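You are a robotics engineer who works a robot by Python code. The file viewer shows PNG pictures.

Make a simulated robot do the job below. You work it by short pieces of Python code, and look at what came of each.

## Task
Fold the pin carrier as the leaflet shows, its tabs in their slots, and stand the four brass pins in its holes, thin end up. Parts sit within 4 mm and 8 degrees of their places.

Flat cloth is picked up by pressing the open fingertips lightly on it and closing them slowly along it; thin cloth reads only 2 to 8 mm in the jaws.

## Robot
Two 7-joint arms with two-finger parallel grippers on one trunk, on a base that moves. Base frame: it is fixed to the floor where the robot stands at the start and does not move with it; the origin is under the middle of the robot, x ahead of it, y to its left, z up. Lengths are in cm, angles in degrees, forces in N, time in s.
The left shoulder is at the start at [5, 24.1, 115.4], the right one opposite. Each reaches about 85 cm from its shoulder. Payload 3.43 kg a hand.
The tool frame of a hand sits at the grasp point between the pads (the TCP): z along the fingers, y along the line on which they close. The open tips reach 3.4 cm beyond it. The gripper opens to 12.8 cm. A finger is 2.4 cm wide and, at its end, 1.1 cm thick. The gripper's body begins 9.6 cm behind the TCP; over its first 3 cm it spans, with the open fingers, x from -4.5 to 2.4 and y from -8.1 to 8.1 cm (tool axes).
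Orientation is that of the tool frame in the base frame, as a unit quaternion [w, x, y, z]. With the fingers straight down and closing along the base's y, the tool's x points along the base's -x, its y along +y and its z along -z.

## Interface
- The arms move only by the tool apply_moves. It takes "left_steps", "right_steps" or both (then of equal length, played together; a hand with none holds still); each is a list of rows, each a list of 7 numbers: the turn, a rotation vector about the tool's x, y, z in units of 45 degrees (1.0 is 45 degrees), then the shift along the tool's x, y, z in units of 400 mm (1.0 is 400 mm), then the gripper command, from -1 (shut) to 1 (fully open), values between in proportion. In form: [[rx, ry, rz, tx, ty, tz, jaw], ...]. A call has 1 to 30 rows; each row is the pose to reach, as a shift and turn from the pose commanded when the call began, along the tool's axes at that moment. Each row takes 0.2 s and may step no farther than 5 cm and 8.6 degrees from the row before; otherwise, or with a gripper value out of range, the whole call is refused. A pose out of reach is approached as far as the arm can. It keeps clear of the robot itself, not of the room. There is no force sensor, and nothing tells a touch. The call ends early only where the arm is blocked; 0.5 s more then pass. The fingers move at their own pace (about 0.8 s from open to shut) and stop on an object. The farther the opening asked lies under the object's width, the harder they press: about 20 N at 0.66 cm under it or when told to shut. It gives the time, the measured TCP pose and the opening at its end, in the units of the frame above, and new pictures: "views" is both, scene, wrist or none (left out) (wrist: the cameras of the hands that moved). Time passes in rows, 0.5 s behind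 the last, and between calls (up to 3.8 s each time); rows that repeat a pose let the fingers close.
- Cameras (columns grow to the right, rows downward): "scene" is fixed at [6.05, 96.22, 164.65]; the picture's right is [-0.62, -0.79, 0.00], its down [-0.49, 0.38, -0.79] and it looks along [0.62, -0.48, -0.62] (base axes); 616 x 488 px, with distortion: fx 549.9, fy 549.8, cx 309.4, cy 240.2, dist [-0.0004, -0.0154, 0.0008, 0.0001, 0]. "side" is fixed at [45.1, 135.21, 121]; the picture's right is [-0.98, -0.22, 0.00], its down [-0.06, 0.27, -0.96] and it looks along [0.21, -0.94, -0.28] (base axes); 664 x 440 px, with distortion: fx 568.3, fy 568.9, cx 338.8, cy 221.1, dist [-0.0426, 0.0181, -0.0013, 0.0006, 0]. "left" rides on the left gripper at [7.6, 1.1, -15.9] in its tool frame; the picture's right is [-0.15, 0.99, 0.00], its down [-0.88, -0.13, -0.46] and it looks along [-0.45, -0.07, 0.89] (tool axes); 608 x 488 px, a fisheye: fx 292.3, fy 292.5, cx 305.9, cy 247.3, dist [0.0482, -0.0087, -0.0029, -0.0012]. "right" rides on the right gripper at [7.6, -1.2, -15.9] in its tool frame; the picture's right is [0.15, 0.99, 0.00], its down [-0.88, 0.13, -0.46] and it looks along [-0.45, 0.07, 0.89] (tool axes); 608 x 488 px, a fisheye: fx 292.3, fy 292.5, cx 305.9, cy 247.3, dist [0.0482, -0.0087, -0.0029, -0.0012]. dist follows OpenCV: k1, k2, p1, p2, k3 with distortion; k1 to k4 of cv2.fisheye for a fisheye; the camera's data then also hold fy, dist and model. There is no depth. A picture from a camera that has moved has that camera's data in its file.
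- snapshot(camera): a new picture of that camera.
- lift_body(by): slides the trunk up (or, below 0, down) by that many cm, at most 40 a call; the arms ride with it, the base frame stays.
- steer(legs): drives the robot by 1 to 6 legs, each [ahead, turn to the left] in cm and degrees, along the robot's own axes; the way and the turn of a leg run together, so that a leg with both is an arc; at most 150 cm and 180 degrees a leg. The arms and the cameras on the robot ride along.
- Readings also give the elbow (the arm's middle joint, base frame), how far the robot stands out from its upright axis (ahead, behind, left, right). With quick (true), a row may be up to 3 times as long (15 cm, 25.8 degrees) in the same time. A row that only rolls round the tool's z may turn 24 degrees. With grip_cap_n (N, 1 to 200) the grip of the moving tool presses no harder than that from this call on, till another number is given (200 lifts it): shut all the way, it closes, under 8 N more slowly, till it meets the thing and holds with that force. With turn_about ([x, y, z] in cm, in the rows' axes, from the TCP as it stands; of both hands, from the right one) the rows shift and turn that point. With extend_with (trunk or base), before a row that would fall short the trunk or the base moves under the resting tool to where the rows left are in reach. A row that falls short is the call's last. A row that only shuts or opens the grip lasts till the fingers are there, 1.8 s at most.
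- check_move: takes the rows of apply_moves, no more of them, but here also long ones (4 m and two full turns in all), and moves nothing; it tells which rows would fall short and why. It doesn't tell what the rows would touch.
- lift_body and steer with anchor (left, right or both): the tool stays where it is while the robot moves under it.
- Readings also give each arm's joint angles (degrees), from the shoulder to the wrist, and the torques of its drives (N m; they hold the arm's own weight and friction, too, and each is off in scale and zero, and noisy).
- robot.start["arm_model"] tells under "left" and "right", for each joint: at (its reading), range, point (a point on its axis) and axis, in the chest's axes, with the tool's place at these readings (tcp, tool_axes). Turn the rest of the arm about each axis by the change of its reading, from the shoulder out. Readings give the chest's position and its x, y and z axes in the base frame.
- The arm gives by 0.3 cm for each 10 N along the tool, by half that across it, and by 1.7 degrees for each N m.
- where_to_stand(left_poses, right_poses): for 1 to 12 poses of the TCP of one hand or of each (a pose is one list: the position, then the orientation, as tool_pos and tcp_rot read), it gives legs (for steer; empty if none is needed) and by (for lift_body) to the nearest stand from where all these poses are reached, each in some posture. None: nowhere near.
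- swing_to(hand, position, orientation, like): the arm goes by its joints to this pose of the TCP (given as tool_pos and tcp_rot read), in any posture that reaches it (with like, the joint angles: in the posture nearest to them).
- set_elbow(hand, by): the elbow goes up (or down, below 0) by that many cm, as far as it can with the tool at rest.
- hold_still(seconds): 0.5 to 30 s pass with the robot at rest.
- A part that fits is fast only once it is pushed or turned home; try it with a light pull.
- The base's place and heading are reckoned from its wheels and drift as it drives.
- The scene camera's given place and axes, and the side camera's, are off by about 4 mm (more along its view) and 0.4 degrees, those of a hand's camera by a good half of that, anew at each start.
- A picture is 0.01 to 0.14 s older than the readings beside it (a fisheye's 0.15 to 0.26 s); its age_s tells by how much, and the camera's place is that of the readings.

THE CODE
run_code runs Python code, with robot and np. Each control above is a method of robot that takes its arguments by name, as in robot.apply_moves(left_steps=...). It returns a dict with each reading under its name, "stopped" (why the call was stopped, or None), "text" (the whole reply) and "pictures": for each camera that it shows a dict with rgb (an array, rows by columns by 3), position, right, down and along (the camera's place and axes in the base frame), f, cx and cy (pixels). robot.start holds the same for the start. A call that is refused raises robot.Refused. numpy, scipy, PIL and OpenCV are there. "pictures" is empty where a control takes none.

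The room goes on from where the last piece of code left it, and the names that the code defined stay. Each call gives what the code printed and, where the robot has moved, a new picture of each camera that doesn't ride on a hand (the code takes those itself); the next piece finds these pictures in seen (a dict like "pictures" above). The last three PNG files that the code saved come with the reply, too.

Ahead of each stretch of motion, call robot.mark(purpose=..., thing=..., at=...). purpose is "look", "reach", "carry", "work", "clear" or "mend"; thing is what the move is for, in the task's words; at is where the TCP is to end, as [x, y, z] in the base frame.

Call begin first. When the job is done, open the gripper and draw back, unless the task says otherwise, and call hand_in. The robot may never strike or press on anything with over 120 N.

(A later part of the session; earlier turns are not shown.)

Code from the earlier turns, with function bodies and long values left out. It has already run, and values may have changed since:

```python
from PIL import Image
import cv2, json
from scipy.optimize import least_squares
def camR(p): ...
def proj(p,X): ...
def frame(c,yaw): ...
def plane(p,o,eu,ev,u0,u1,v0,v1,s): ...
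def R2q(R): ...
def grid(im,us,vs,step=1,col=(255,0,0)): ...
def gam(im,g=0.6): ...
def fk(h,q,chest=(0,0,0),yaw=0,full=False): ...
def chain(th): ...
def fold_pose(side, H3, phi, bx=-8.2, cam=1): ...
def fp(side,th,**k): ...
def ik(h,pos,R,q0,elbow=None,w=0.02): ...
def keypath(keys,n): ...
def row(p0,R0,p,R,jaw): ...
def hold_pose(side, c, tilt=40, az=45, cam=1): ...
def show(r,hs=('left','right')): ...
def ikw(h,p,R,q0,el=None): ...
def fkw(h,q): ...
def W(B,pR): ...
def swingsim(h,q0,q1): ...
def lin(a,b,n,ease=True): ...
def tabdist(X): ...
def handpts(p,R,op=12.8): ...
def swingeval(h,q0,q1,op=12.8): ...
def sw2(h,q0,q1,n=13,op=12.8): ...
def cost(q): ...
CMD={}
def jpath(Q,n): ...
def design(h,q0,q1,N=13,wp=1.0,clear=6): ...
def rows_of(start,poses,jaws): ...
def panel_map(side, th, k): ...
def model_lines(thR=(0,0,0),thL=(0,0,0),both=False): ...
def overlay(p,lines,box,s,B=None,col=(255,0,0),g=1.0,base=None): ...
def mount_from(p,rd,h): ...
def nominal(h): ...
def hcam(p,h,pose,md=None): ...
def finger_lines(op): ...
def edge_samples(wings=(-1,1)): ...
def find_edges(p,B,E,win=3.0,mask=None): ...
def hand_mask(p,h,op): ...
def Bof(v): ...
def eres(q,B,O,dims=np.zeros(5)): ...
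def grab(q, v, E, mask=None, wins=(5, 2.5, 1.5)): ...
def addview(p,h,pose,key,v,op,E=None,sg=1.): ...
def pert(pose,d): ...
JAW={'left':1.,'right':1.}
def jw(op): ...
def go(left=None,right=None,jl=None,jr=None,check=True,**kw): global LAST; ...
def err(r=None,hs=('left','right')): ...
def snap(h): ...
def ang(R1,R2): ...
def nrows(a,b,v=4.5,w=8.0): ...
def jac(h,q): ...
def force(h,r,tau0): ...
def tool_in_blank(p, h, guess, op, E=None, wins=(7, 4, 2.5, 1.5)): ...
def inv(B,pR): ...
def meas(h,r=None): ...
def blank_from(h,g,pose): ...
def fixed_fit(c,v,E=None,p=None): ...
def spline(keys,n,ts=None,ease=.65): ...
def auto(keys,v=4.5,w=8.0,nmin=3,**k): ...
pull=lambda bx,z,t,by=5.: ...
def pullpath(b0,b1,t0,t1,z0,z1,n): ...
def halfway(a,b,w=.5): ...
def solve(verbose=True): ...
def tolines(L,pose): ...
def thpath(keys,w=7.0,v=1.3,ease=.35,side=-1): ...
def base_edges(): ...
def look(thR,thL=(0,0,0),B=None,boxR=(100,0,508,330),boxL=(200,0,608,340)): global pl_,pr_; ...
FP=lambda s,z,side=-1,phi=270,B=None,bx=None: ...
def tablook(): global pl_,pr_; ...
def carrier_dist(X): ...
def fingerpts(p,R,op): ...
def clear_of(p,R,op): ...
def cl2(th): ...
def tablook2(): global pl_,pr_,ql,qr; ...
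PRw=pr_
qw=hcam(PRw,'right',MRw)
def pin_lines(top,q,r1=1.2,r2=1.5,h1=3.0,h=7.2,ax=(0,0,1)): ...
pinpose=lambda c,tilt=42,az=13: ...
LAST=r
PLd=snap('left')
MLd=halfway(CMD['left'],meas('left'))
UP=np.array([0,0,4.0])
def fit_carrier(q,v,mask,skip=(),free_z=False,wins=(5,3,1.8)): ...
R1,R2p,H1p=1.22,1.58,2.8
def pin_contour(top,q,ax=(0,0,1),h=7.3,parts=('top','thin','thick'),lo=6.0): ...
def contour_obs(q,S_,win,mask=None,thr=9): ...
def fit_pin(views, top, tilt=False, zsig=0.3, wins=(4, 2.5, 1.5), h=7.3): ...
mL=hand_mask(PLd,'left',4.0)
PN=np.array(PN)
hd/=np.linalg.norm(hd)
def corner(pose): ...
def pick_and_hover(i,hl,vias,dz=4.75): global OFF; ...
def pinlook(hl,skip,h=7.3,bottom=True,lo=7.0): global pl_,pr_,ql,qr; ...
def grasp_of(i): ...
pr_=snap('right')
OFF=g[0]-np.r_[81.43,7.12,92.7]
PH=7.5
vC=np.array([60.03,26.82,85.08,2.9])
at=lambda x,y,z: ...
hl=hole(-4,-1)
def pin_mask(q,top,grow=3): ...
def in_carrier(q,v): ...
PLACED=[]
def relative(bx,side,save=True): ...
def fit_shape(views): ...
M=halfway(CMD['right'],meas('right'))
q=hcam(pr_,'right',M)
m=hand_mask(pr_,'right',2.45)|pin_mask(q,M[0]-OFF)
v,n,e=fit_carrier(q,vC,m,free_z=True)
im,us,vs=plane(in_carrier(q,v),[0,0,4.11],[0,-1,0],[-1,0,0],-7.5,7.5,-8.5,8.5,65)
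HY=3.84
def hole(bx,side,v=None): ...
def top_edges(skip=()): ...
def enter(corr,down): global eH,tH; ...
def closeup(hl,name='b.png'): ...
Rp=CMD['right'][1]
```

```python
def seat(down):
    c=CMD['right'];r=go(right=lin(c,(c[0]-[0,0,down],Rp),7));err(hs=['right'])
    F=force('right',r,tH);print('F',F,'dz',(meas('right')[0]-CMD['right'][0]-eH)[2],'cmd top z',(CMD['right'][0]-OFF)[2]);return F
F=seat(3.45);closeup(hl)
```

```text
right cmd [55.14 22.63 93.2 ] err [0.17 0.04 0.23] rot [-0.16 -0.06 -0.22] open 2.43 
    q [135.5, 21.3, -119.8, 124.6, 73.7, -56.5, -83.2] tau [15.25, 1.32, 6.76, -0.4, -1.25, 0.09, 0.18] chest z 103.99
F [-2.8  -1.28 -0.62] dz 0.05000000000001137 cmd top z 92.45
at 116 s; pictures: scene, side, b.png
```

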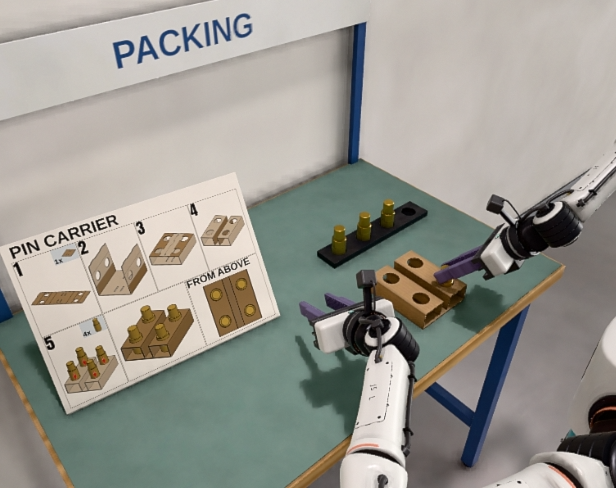

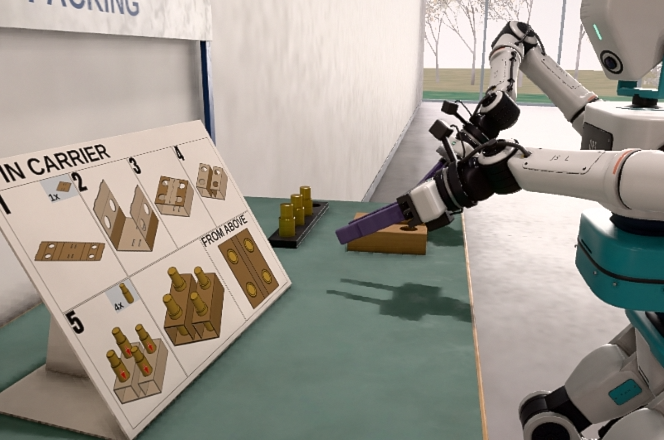

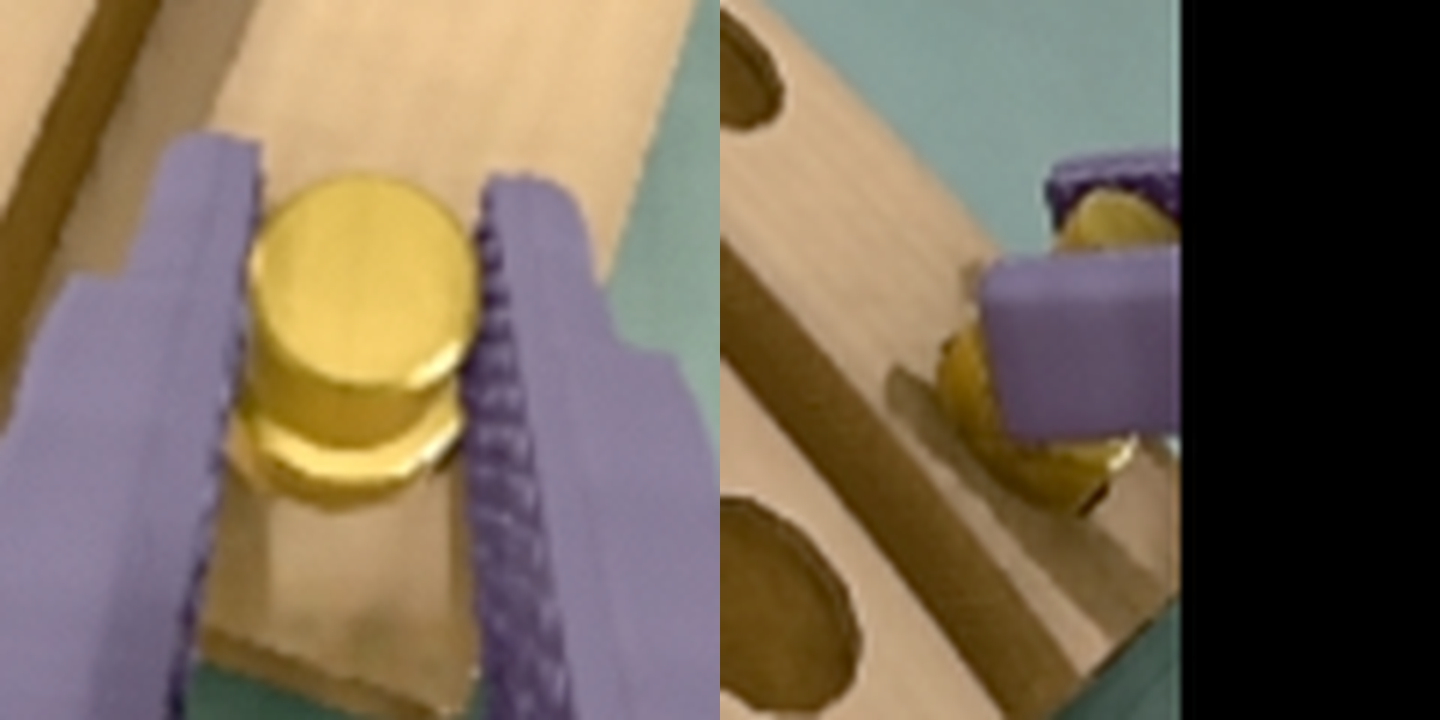

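```python
def release_and_reach(i,vias,name):
    c=CMD['right'];d=(c[0]-[0,0,.1],Rp)
    robot.mark(purpose='clear',thing='brass pin in its hole',at=[float(v) for v in c[0]+[0,0,3.6]])
    go(right=[d,d],jr=[-1,jw(4.6)])
    g=(grasp_of(i)[0],Rp);via=(g[0]-1.0*hd+[0,0,3.6],Rp)
    path=auto([d,(c[0]+[0,0,3.2],Rp)]+[(np.array(v,float),Rp) for v in vias]+[via,g],v=3.2,ease=.85)
    robot.mark(purpose='reach',thing=name,at=[float(v) for v in g[0]])
    go(right=path);err(hs=['right']);print(len(path))
    return check_grasp(i)
def check_grasp(i):
    pr_=snap('right');M=halfway(CMD['right'],meas('right'));qr=hcam(pr_,'right',M)
    f=fit_pin([(qr,None,('top',),0)],PN[i],zsig=.05);t=M[1].T@(f[0]-M[0]);print(f,'in tool',t)
    pl_=snap('left')
    Image.fromarray(np.hstack([overlay(qr,pin_lines(f[0],qr,R1,R2p,H1p),(230,180,390,330),4.5),overlay(pl_,[],(428,130,608,320),675/190,g=.8)])).save('a.png')
    return t
PN[:3,1]-=.1
PLACED=[(-4,-1)]
t=release_and_reach(2,[(62,20,98)],'second brass pin')
```

```text
right cmd [79.87 14.79 93.45] err [ 0.37 -0.09  0.1 ] rot [-0.16 -0.06 -0.22] open 4.62 
    q [115.6, 22.5, -121.1, 72.4, 92.3, -43.6, -138.8] tau [22.06, 0.92, 6.6, -0.1, -0.55, 0.57, 0.07] chest z 103.99
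18
(array([81.16, 15.26, 92.71]), array([-0.,  0.,  1.]), np.float64(7.3), [17], 0.1) in tool [ 0.36 -0.19  1.39]
at 121 s; pictures: scene, side, a.png
```

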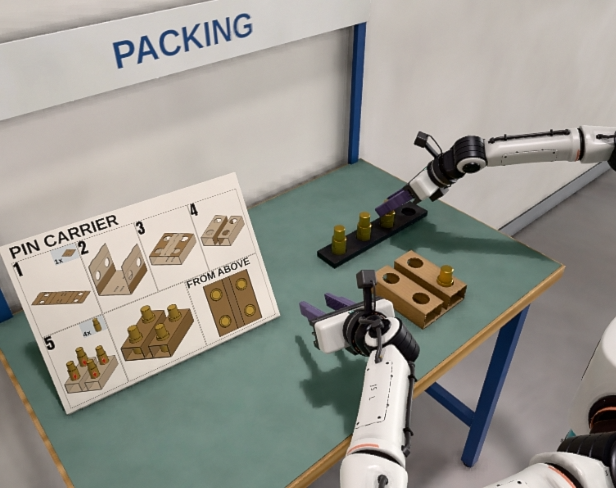

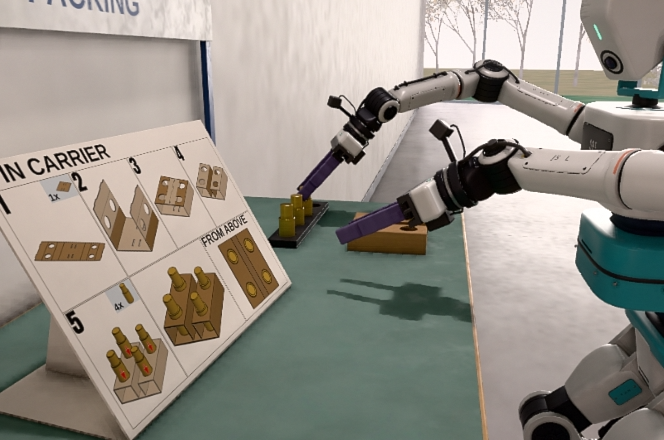

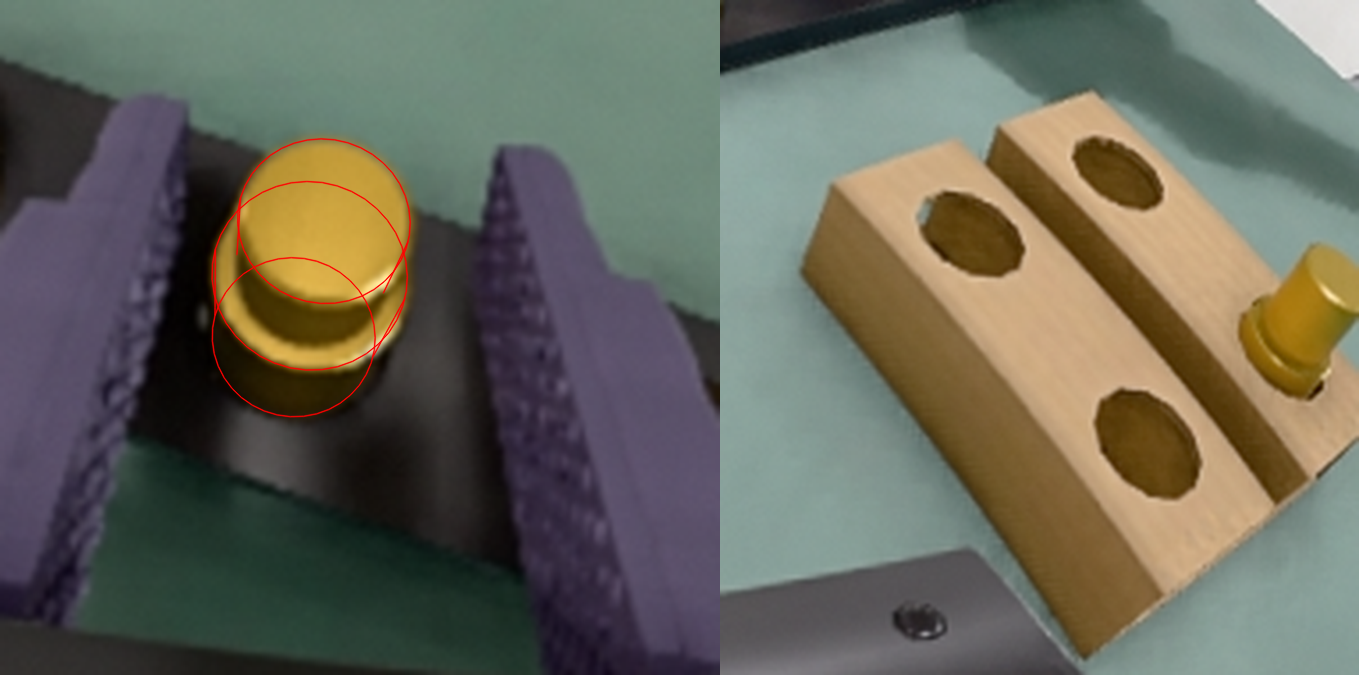

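```python
def carrier_left():
    p=snap('left');pose=halfway(MLd,meas('left'),0);q=hcam(p,'left',pose);m=hand_mask(p,'left',4.05)
    for b,s in PLACED: m|=pin_mask(q,hole(b,s)+[0,0,3.5])
    return fit_carrier(q,vC,m,skip=PLACED,wins=(4,2.5,1.5))
print(carrier_left(),fit_carrier(hcam(PLd,'left',MLd),vC,mL))
def pick_and_hover(t,hl,vias,name,dz=4.6):
    global OFF
    c=CMD['right'];g=(c[0]+Rp[:,1]*t[1]*.9,Rp)
    OFF=-(Rp@[t[0],0,t[2]]);OFF[2]=g[0][2]-92.7
    up=[(g[0]+[0,0,z],Rp) for z in(.25,.7,1.3,2.0,2.8,3.6)]
    path=up+auto([up[-1],at(*vias[0])]+[at(*v) for v in vias[1:]]+[at(hl[0],hl[1],dz)],v=2.8,ease=.7)
    robot.mark(purpose='reach',thing=name,at=[float(v) for v in g[0]])
    r=go(right=[g,g],jr=[JAW['right'],-1]) if abs(t[1])>.08 else go(right=[g],jr=-1)
    print('grip',r['right_opening']);assert 2.2<r['right_opening']<2.6
    robot.mark(purpose='carry',thing=name,at=[float(v) for v in path[-1][0]])
    r=go(right=path);err(hs=['right']);print(len(path));assert 2.2<r['right_opening']<2.6
vL0=fit_carrier(hcam(PLd,'left',MLd),vC,mL)[0];vL1=carrier_left()[0]
vC=np.array([60.08,27.0,85.08,2.9])+(vL1-vL0);print(vC)
hl=hole(4,-1)
pick_and_hover(t,hl,[(77.5,16,5.5),(67,21.5,5.6)],'second brass pin')
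def relative(bx,side,save=True):
    pr_=snap('right');pl_=snap('left');M=halfway(CMD['right'],meas('right'));top=M[0]-OFF
    Q=[]
    for h,p,pose,op in(('right',pr_,M,2.45),('left',pl_,MLd,4.05)):
        q=hcam(p,h,pose);m=hand_mask(p,h,op)|pin_mask(q,top)
        if h=='left':
            fm=np.zeros_like(m);cv2.fillConvexPoly(fm,cv2.convexHull(proj(q,fingerpts(*M,2.45)).astype(np.int32)),1);m|=fm
        pm=np.zeros_like(m)
        for b,s in PLACED: pm|=pin_mask(q,hole(b,s)+[0,0,3.5])
        v,n,e=fit_carrier(q,vC,m|pm,skip=PLACED,free_z=True,wins=(4,2.5,1.5));print(h,'carrier',v,n,e);Q.append(in_carrier(q,v))
        if h=='right':t0_=inv(Bof(v),(top,Rp))[0];vr=v
    mr=cv2.erode(hand_mask(pr_,'right',2.45),np.ones((7,7),np.uint8));ml=cv2.dilate(fm,np.ones((5,5),np.uint8))
    b=fit_pin([(Q[0],mr,('top','bottom'),0),(Q[1],ml,('thick','bottom'),7.0)],t0_,tilt=True,zsig=.15,h=7.45,wins=(3,2,1.5))
    H=np.array([bx,side*HY,4.11]);d=b[0]-b[1]*PH-H;print('bottom-hole',d,'tilt deg',np.degrees(b[1][:2]),'h',round(b[2],2),b[3:])
    ims=[]
    for q,w in((Q[0],60),(Q[1],55)):
        c=proj(q,H+[0,0,2]).astype(int);box=(int(c[0]-w),int(c[1]-w),int(c[0]+w),int(c[1]+w));an=np.linspace(0,6.29,40)
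        L=pin_lines(b[0],q,R1,R2p,H1p,b[2],b[1]/np.linalg.norm(b[1]))+[H+1.72*np.c_[np.cos(an),np.sin(an),0*an]]
        ims.append(overlay(q,L,box,360/w,g=.75)[:719,:719])
    Image.fromarray(np.hstack(ims)).save('a.png')
    im,us,vs=plane(Q[0],[0,0,4.11],[0,-1,0],[-1,0,0],-7.5,7.5,-8.5,8.5,50);Image.fromarray(grid(im,us,vs)).save('b.png')
    return Bof(vr)[1]@d
d=relative(4,-1)
```

```text
(array([60.26, 26.78, 85.08,  3.12]), 77, 0.19) (array([60.23, 26.78, 85.08,  2.87]), 106, 0.19)
[60.11 26.99 85.08  3.16]
grip 2.42
right cmd [63.16 23.05 98.05] err [0.11 0.08 0.17] rot [-0.23  0.19 -0.11] open 2.42 
    q [134.1, 20.7, -119.4, 105.9, 85.4, -53.5, -104.4] tau [19.44, 2.72, 8.14, -1.78, -1.48, 0.41, 0.06] chest z 103.95
16
right carrier [60.24 26.96 85.09  3.08] 38 0.16
left carrier [60.12 26.95 85.27  3.02] 54 0.1
bottom-hole [ 0.02 -0.22  0.55] tilt deg [0.34 2.69] h 7.41 ([18, 38], 0.16)
at 126 s; pictures: scene, side, a.png, b.png
```

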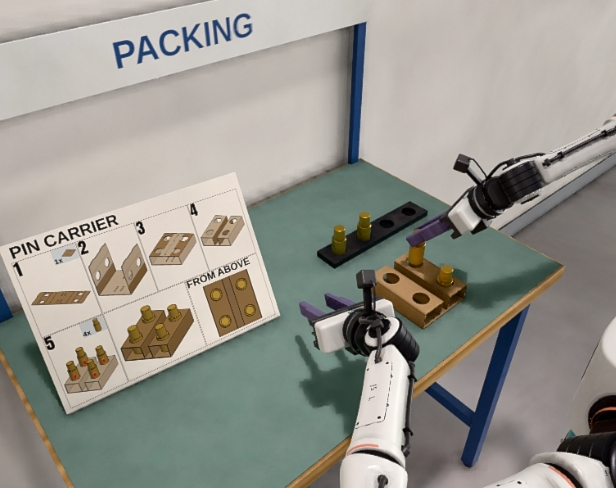

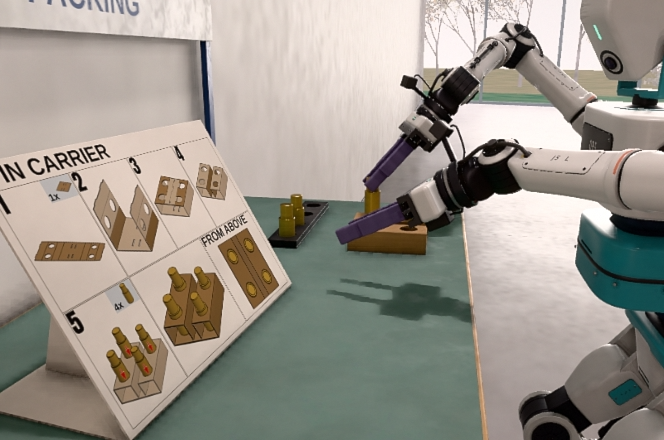

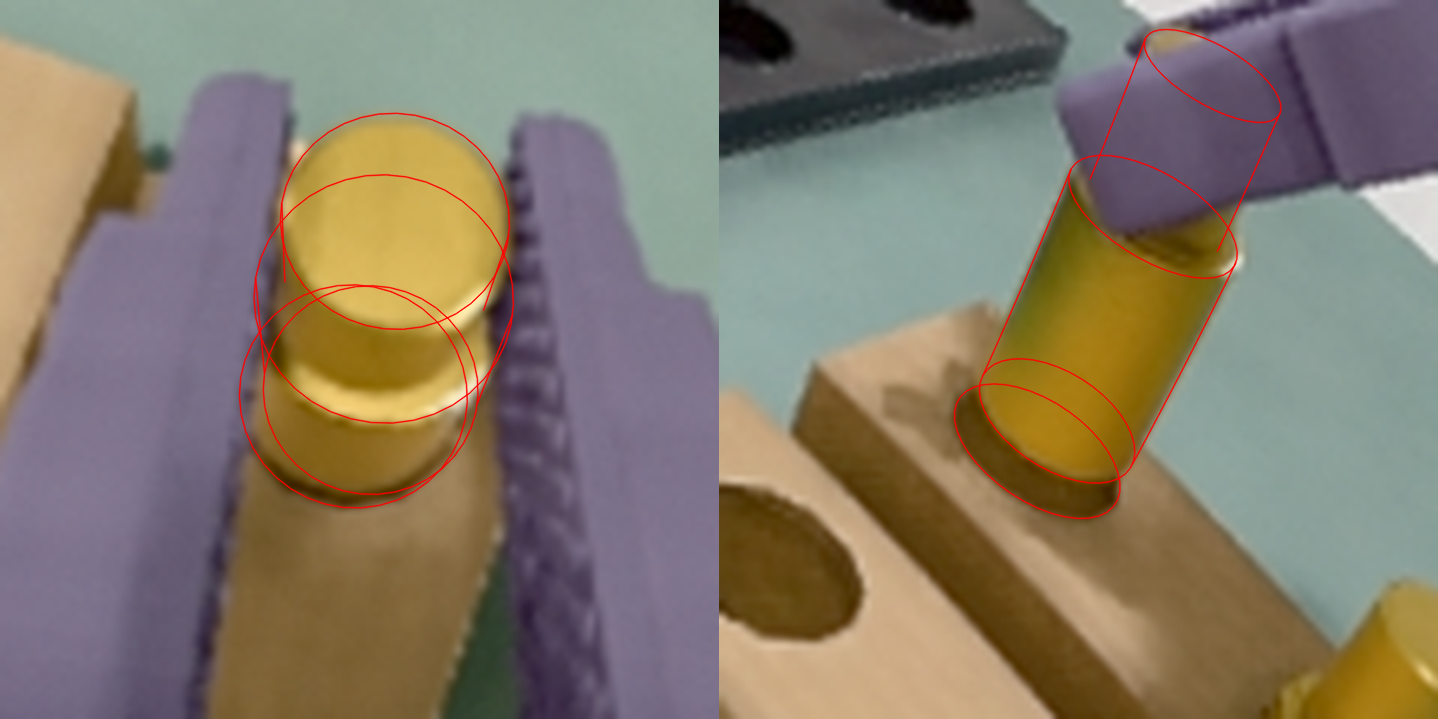

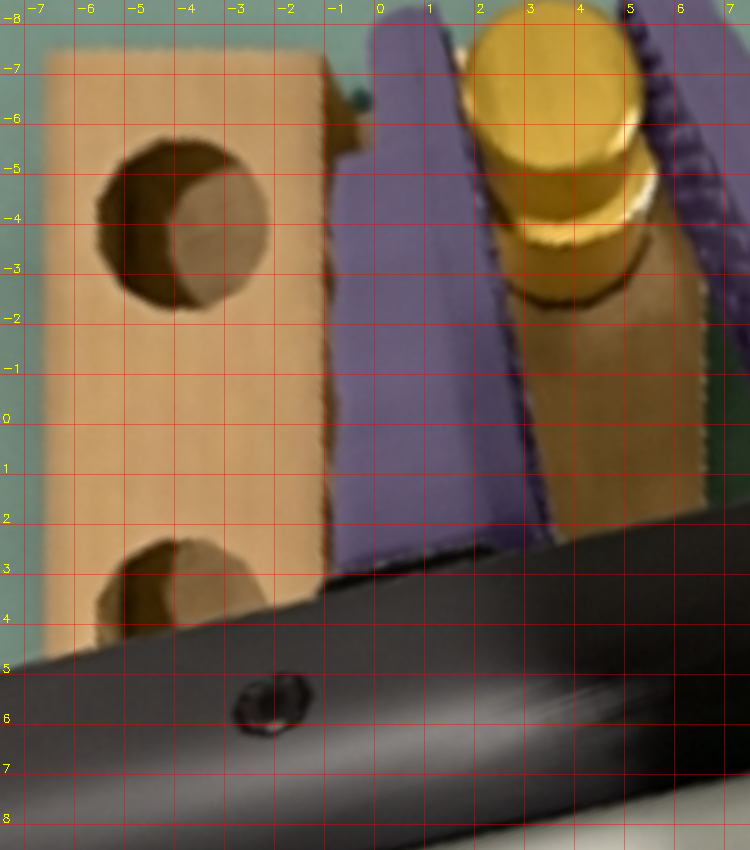

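```python
F=enter([0,.04],1.4)
dz=(meas('right')[0]-CMD['right'][0]-eH)[2]
if F[2]>-3.5 and dz<.25:
    F=seat((CMD['right'][0]-OFF)[2]-92.38)
closeup(hl)
```

```text
right cmd [63.16 23.09 96.65] err [ 0.02 -0.12  0.02] rot [-0.14 -0.01  0.02] open 2.42 
    q [133.5, 20.1, -120.9, 106.9, 83.1, -52.1, -101.9] tau [20.17, 1.96, 8.18, -1.63, -1.42, 0.36, 0.13] chest z 103.93
F [-1.11 -0.38  0.75] dz -0.14999999999999147
right cmd [63.16 23.09 93.13] err [-0.03 -0.19  0.32] rot [-0.17 -0.27 -0.12] open 2.42 
    q [130.3, 19.5, -122.9, 109.0, 76.1, -50.7, -96.0] tau [18.59, 0.43, 6.58, -0.42, -0.73, 0.19, 0.2] chest z 103.94
F [-2.1  -1.02 -3.24] dz 0.15000000000000568 cmd top z 92.38
at 129 s; pictures: scene, side, b.png
```

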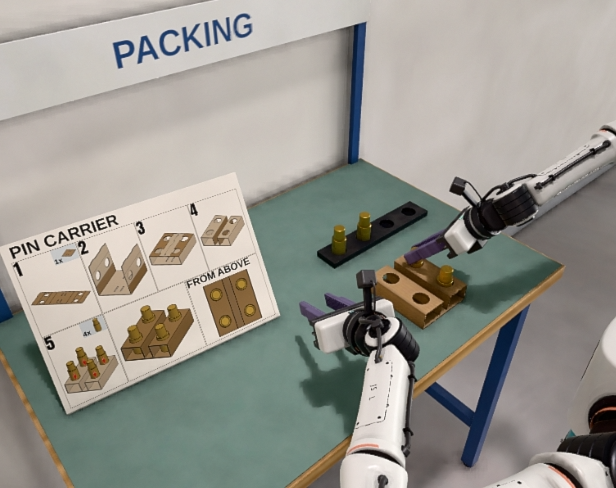

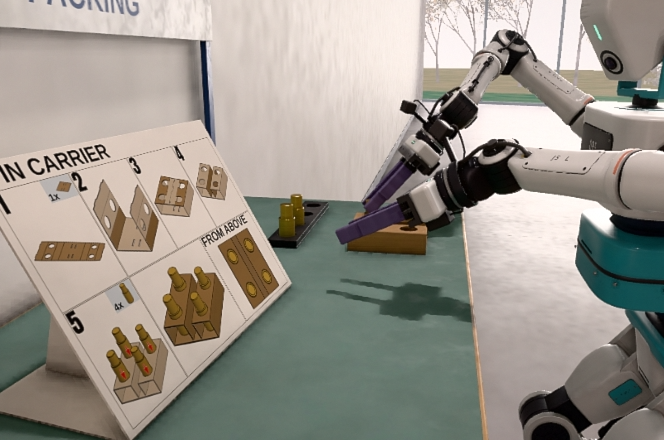

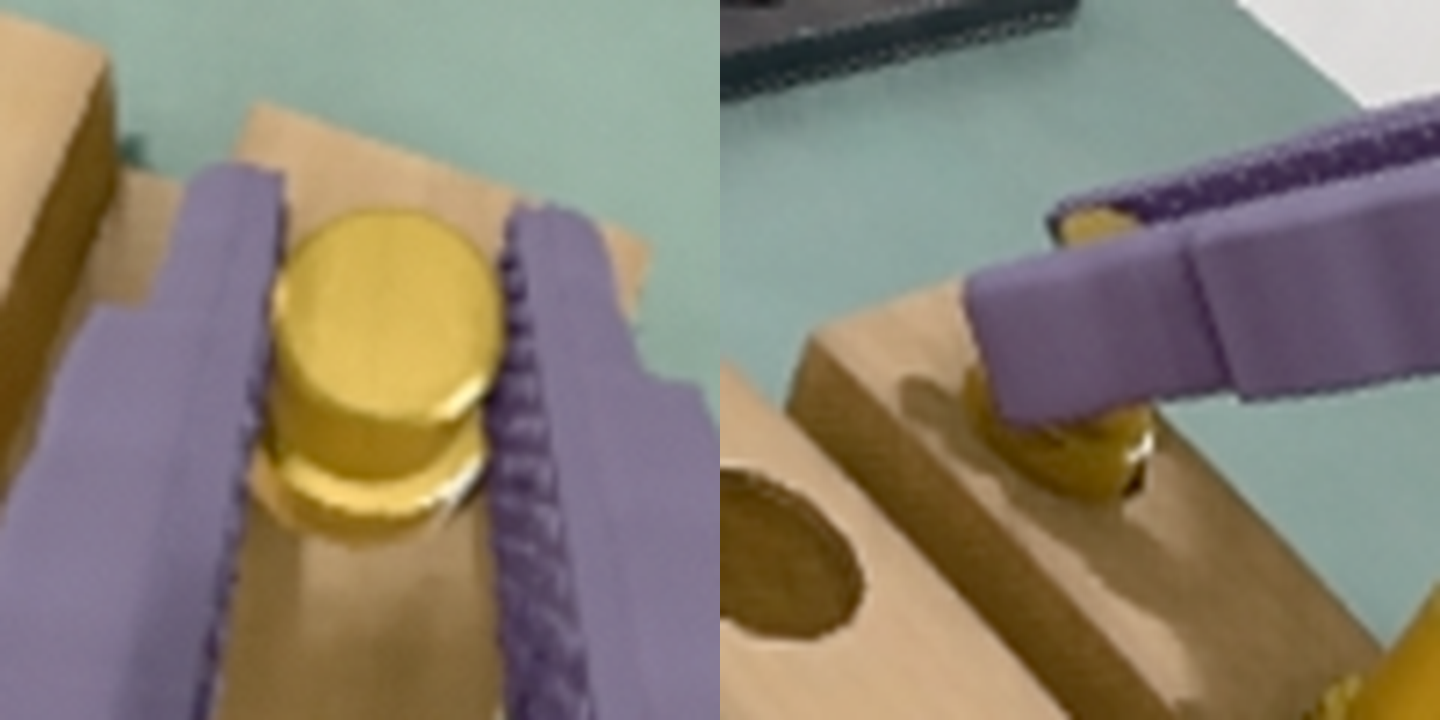

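```python
PLACED=[(-4,-1),(4,-1)]
PN[:2,1]+=.15;PN[:2,0]-=.03
def release_and_reach(i,vias,name):
    c=CMD['right']
    robot.mark(purpose='clear',thing='brass pin in its hole',at=[float(v) for v in c[0]+[0,0,3.6]])
    go(right=[c],jr=jw(4.6))
    g=(grasp_of(i)[0],Rp);via=(g[0]-1.0*hd+[0,0,3.6],Rp)
    path=auto([c,(c[0]+[0,0,3.4],Rp)]+[(np.array(v,float),Rp) for v in vias]+[via,g],v=3.0,ease=.85)
    robot.mark(purpose='reach',thing=name,at=[float(v) for v in g[0]])
    go(right=path);err(hs=['right']);print(len(path))
    return check_grasp(i)
t=release_and_reach(1,[(67,23,98)],'third brass pin')
```

```text
right cmd [79.49 22.89 93.45] err [ 0.08 -0.04  0.13] rot [-0.09 -0.05 -0.07] open 4.64 
    q [114.0, 10.9, -119.6, 65.6, 92.3, -46.3, -133.2] tau [22.9, 0.75, 6.21, -0.99, -0.63, 0.51, 0.15] chest z 103.88
13
(array([80.73, 23.29, 92.71]), array([-0.,  0.,  1.]), np.float64(7.3), [17], 0.19) in tool [ 0.41 -0.07  1.45]
at 133 s; pictures: scene, side, a.png
```

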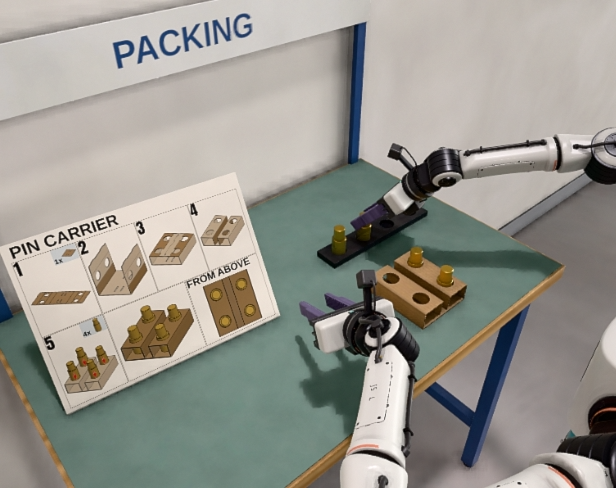

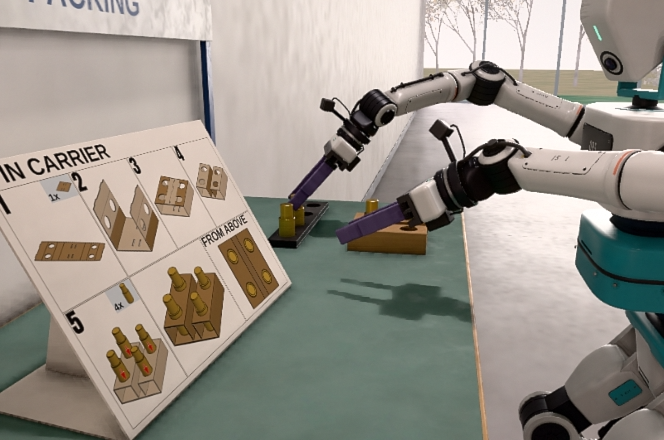

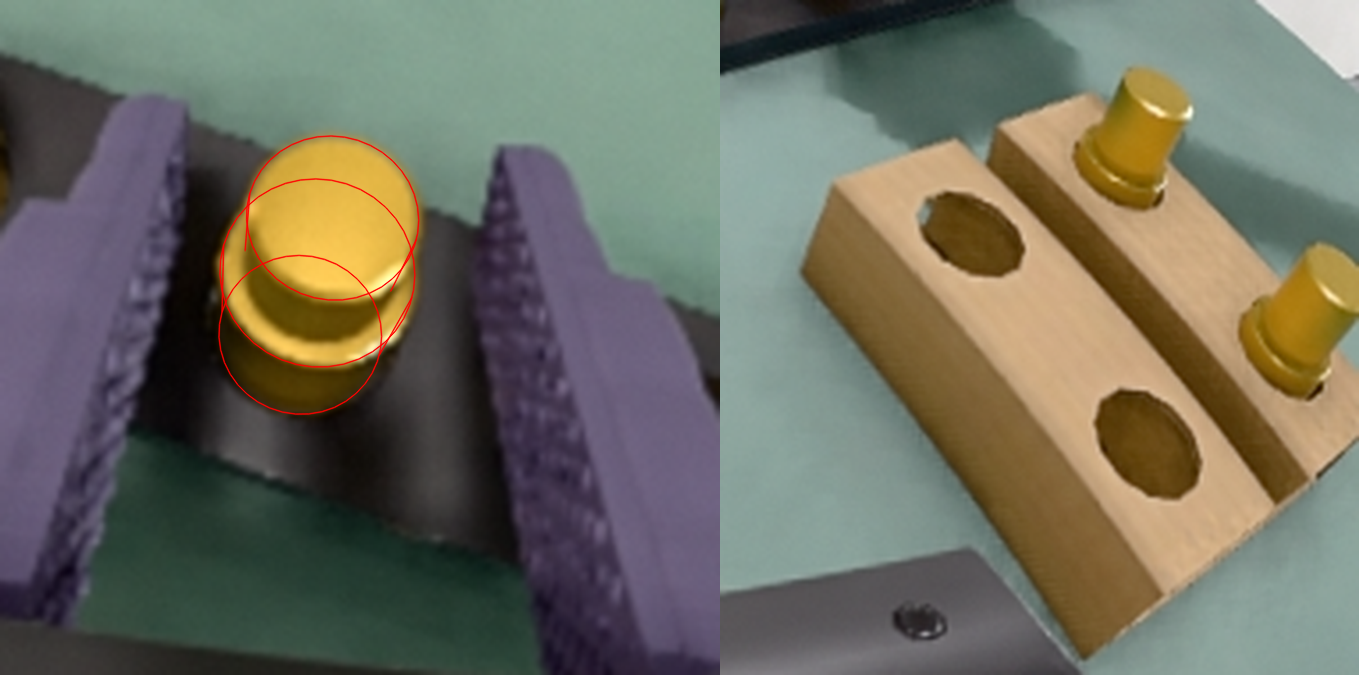

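```python
print(carrier_left())
hl=hole(-4,1)
pick_and_hover(t,hl,[(77,24.6,5.4),(68.5,29.6,5.6),(60,30.6,5.5)],'third brass pin')
def relative2(bx,side):
    # pin held upright: fit without tilt, right picture alone and both together
    pr_=snap('right');pl_=snap('left');M=halfway(CMD['right'],meas('right'));top=M[0]-OFF;Q=[]
    for h,p,pose,op in(('right',pr_,M,2.45),('left',pl_,MLd,4.05)):
        q=hcam(p,h,pose);m=hand_mask(p,h,op)|pin_mask(q,top)
        if h=='left':
            fm=np.zeros_like(m);cv2.fillConvexPoly(fm,cv2.convexHull(proj(q,fingerpts(*M,2.45)).astype(np.int32)),1);m|=fm
        for b,s in PLACED: m|=pin_mask(q,hole(b,s)+[0,0,3.5])
        v,n,e=fit_carrier(q,vC,m,skip=PLACED,free_z=False,wins=(4,2.5,1.5));print(h,'carrier',v,n,e);Q.append(in_carrier(q,v))
        if h=='right':t0_=inv(Bof(v),(top,Rp))[0];vr=v
    mr=cv2.erode(hand_mask(pr_,'right',2.45),np.ones((7,7),np.uint8));ml=cv2.dilate(fm,np.ones((5,5),np.uint8));H=np.array([bx,side*HY,4.11])
    a=fit_pin([(Q[0],mr,('top',),0)],t0_,zsig=.02,h=7.45,wins=(3,2,1.5));print('right only',a[0]-[0,0,PH]-H,a[3:])
    b=fit_pin([(Q[0],mr,('top','bottom'),0),(Q[1],ml,('thick','bottom'),7.0)],t0_,zsig=.15,h=7.45,wins=(3,2,1.5));d=b[0]-[0,0,PH]-H;print('both',d,b[2:])
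    ims=[]
    for q,w in((Q[0],60),(Q[1],60)):
        c=proj(q,H+[0,0,2]).astype(int);box=(int(c[0]-w),int(c[1]-w),int(c[0]+w),int(c[1]+w));an=np.linspace(0,6.29,40)
        L=pin_lines(b[0],q,R1,R2p,H1p,b[2])+[H+1.72*np.c_[np.cos(an),np.sin(an),0*an]]
        ims.append(overlay(q,L,box,6,g=.75))
    Image.fromarray(np.hstack(ims)).save('a.png')
    im,us,vs=plane(Q[0],H,[0,-1,0],[-1,0,0],-4,4,-5.5,3,100);Image.fromarray(grid(im,us,vs)).save('b.png');print('cam',Q[0]['position']-H)
    return Bof(vr)[1]@d
d=relative2(-4,1)
```

```text
(array([60.26, 26.78, 85.08,  3.18]), 49, 0.2)
grip 2.44
right cmd [54.69 30.26 98.05] err [ 0.04 -0.14 -0.04] rot [-0.2  -0.02 -0.12] open 2.45 
    q [140.1, 8.5, -114.0, 111.6, 88.2, -57.4, -87.7] tau [17.79, 5.75, 6.92, -2.61, -1.52, -0.06, 0.05] chest z 103.87
20
right carrier [60.18 26.93 85.08  3.  ] 37 0.2
left carrier [60.27 26.77 85.08  3.09] 37 0.11
right only [-0.01  0.02  0.59] ([9], 0.18)
both [-0.16 -0.01  0.95] (np.float64(7.732609026626445), [19, 34], 0.23)
cam [-6.11 -0.41 25.58]
at 138 s; pictures: scene, side, a.png, b.png
```

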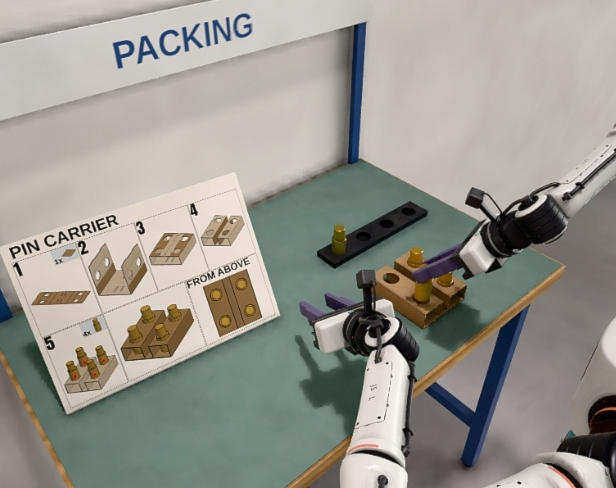

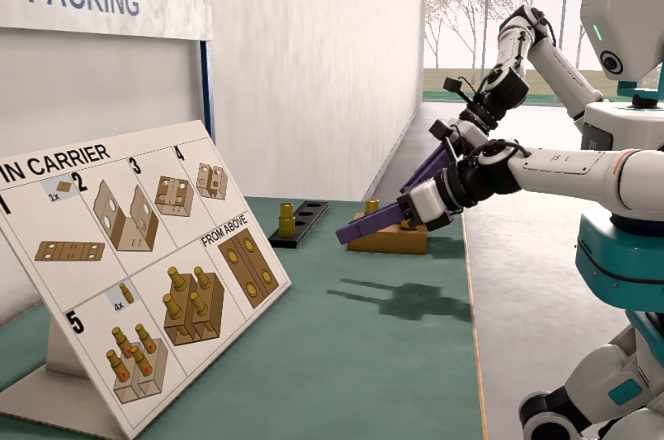

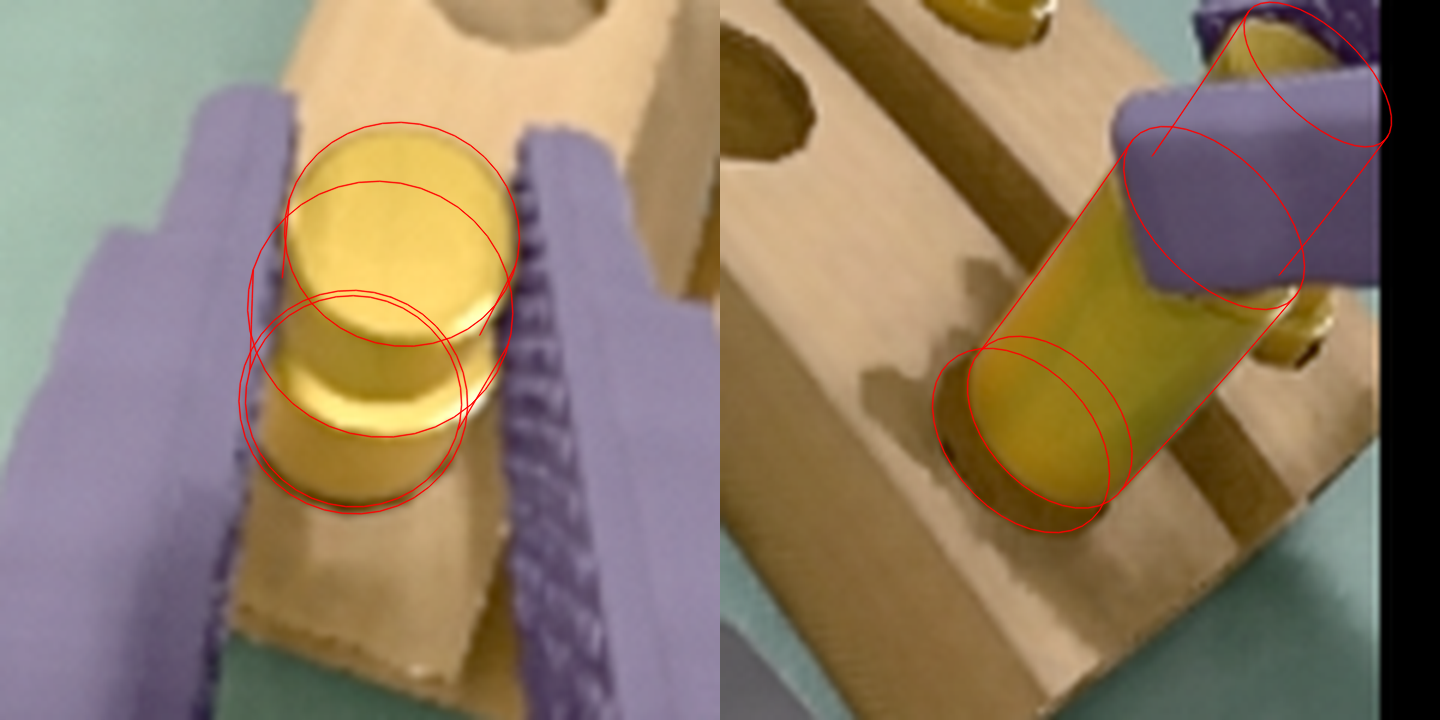

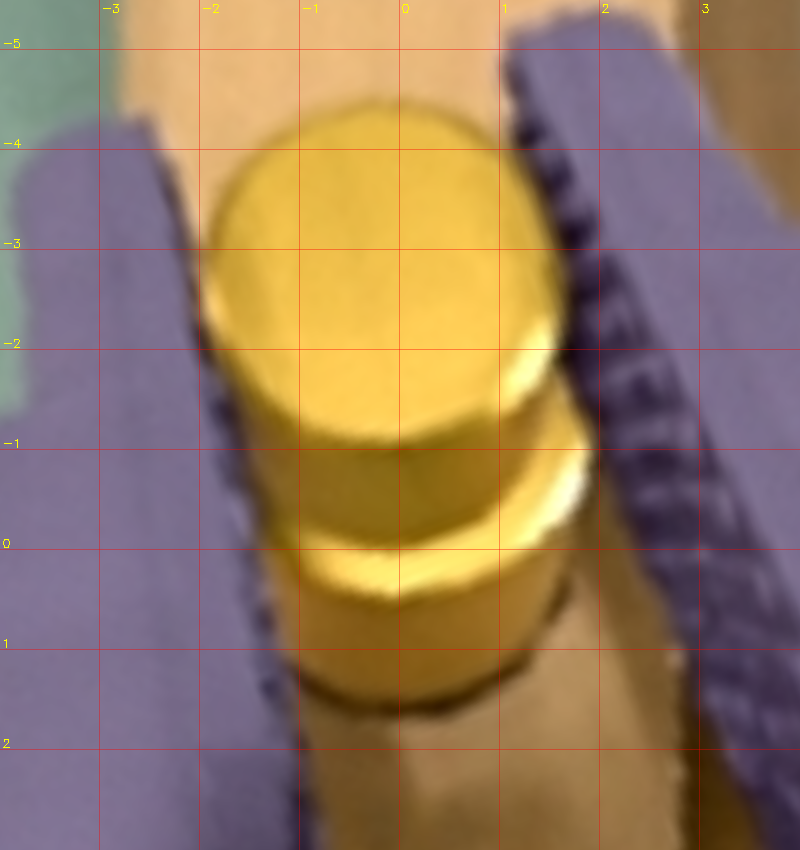

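```python
F=enter([.08,.02],1.4)
dz=(meas('right')[0]-CMD['right'][0]-eH)[2]
if F[2]>-3.5 and dz<.3:
    F=seat((CMD['right'][0]-OFF)[2]-92.38)
closeup(hl)
```

```text
right cmd [54.77 30.28 96.65] err [ 0.12 -0.2  -0.03] rot [-0.2  -0.02 -0.12] open 2.45 
    q [138.8, 7.8, -115.2, 112.4, 85.5, -56.5, -85.4] tau [17.13, 5.69, 6.7, -2.3, -1.53, -0.03, 0.06] chest z 103.87
F [ 0.57  0.32 -1.18] dz 0.010000000000005116
right cmd [54.77 30.28 93.13] err [ 0.15 -0.01  0.42] rot [-0.02 -0.25 -0.19] open 2.45 
    q [136.4, 5.7, -118.1, 114.3, 79.4, -54.8, -78.9] tau [12.61, 3.14, 5.91, -0.44, -0.44, 0.24, 0.19] chest z 104.02
F [ 0.01  0.8  -9.04] dz 0.45999999999999375 cmd top z 92.38
at 141 s; pictures: scene, side, b.png
```

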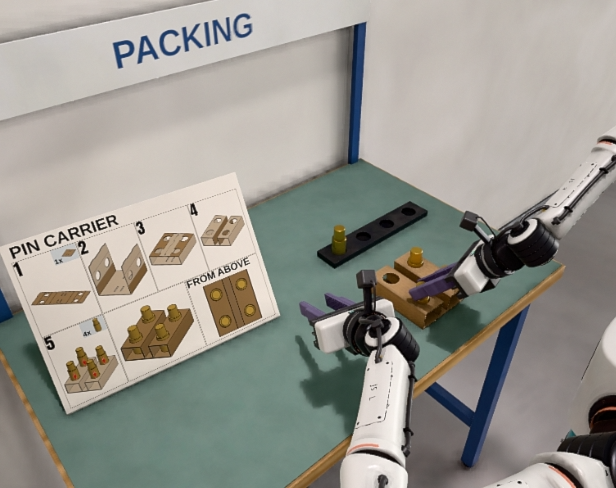

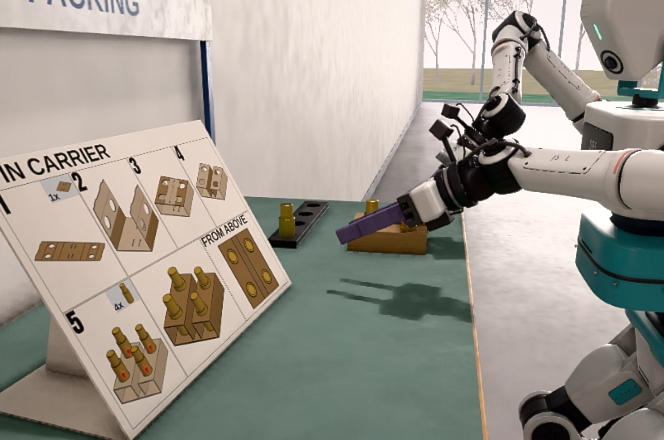

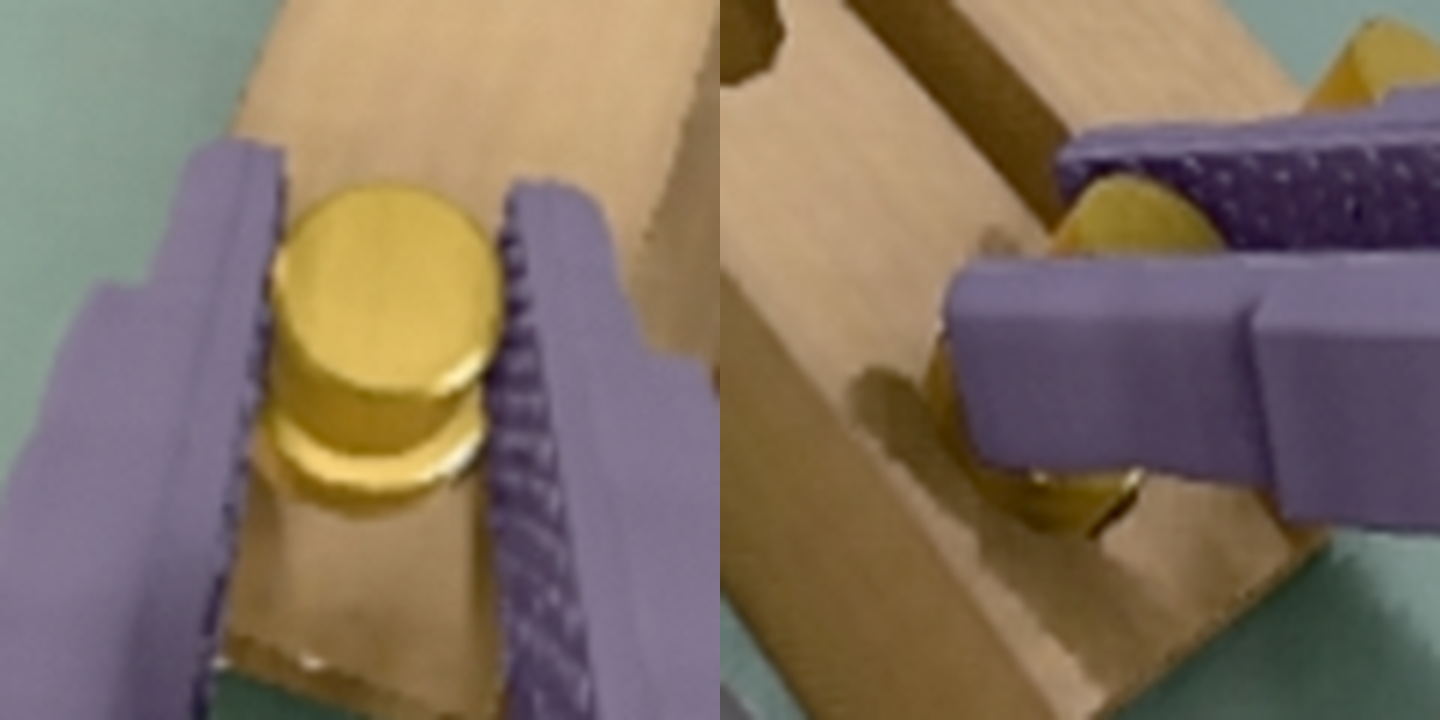

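```python
PLACED=[(-4,-1),(4,-1),(-4,1)]
PN[0][1]+=.06
c=CMD['right'];c2=(c[0]+[0,0,.28],Rp)
robot.mark(purpose='clear',thing='brass pin in its hole',at=[float(v) for v in c[0]+[0,0,3.6]])
go(right=[c2,c2],jr=jw(4.6))
g=(grasp_of(0)[0],Rp);via=(g[0]-1.0*hd+[0,0,3.6],Rp)
path=auto([c2,(c2[0]+[0,0,3.3],Rp),(np.array([60,30.5,98.]),Rp),via,g],v=3.0,ease=.85)
robot.mark(purpose='reach',thing='fourth brass pin',at=[float(v) for v in g[0]])
go(right=path);err(hs=['right'])
t=check_grasp(0)
```

```text
right cmd [79.13 30.84 93.45] err [-0.05 -0.04 -0.06] rot [-0.15  0.09  0.03] open 4.66 
    q [111.3, -2.0, -118.4, 53.5, 94.5, -49.0, -132.2] tau [24.01, 3.38, 5.96, -0.79, -0.59, 0.51, 0.1] chest z 104.0
(array([80.39, 31.22, 92.7 ]), array([-0.,  0.,  1.]), np.float64(7.3), [17], 0.21) in tool [ 0.52 -0.03  1.44]
at 146 s; pictures: scene, side, a.png
```

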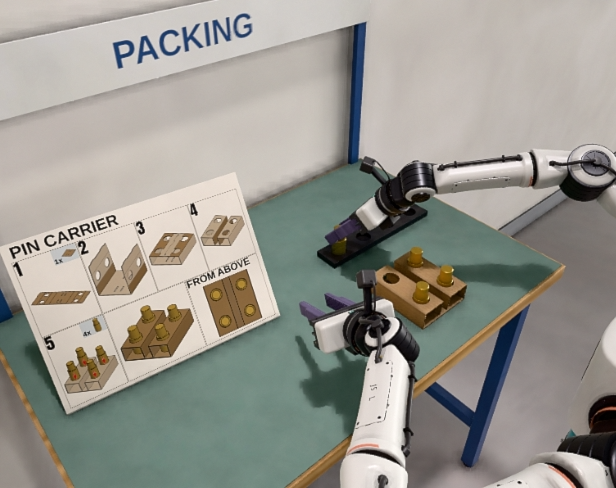

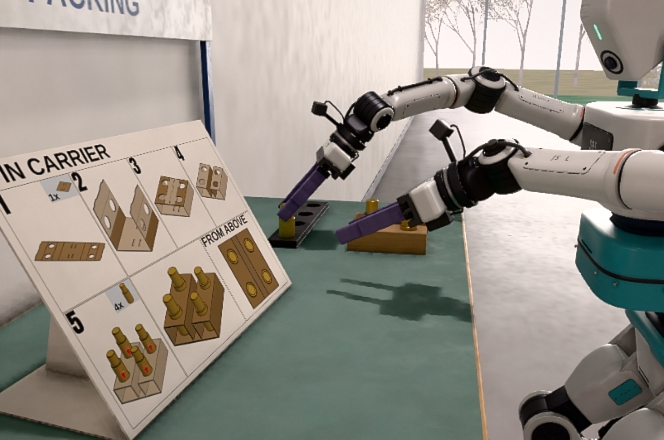

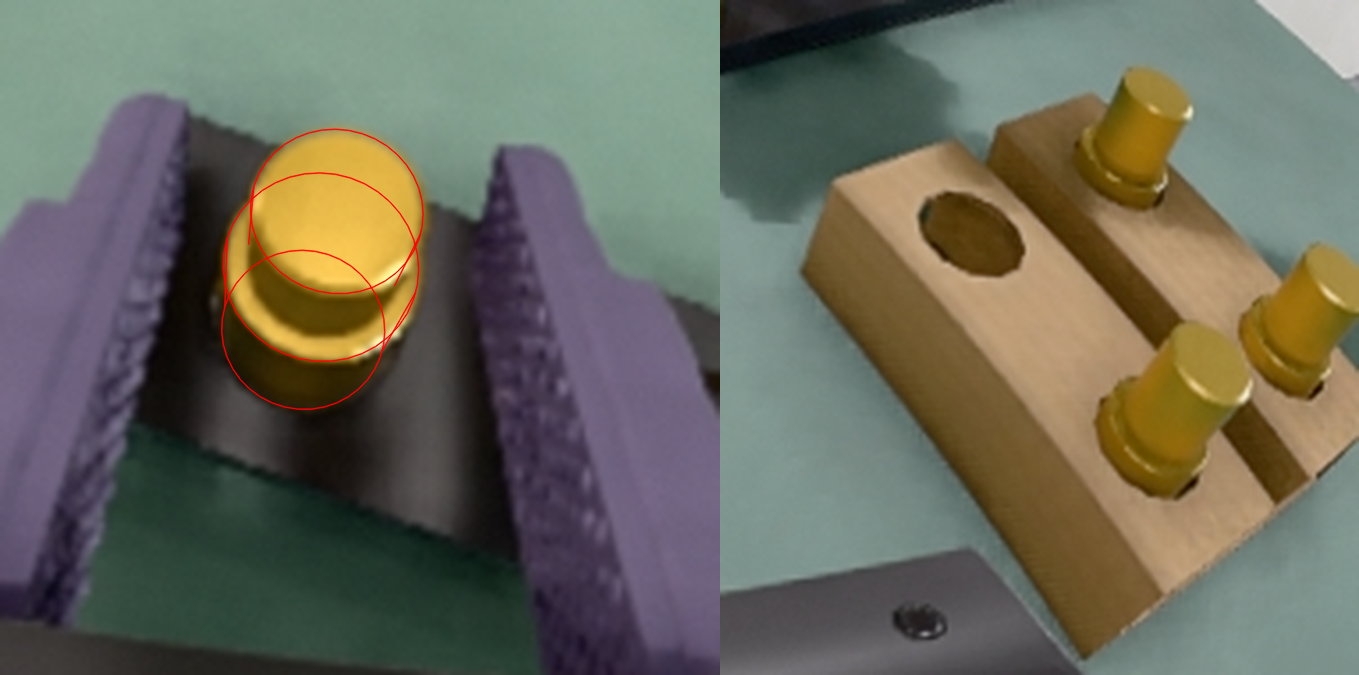

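```python
print(t, CMD['right'][0], JAW, PLACED, hole(4,1))
```

```text
[ 0.52 -0.03  1.44] [79.13 30.84 93.45] {'left': -0.3740219092331768, 'right': -0.2801251956181534} [(-4, -1), (4, -1), (-4, 1)] [63.9  31.05 89.19]
at 146 s; pictures: none, as the robot has not moved
```

```python
hl=hole(4,1); pick_and_hover(t,hl,[(76.5,31.2,5.4),(68,31.1,5.5)],'fourth brass pin')
d=relative2(4,1); print('d',d)
```

```text
grip 2.41
right cmd [62.6  30.68 98.05] err [ 0.05 -0.06  0.05] rot [-0.14 -0.01  0.02] open 2.41 
    q [133.6, 7.2, -117.9, 96.6, 89.4, -53.8, -100.9] tau [19.56, 4.92, 7.44, -2.14, -1.41, 0.23, 0.04] chest z 103.91
15
right carrier [59.98 26.97 85.08  3.07] 10 0.08
left carrier [60.22 26.86 85.08  1.81] 9 0.12
right only [ 0.07 -0.02  0.64] ([9], 0.08)
both [-0.03 -0.03  0.88] (np.float64(7.534421568259085), [18, 32], 0.15)
cam [-5.97 -0.43 25.63]
d [-0.03 -0.03  0.88]
at 150 s; pictures: scene, side, a.png, b.png
```

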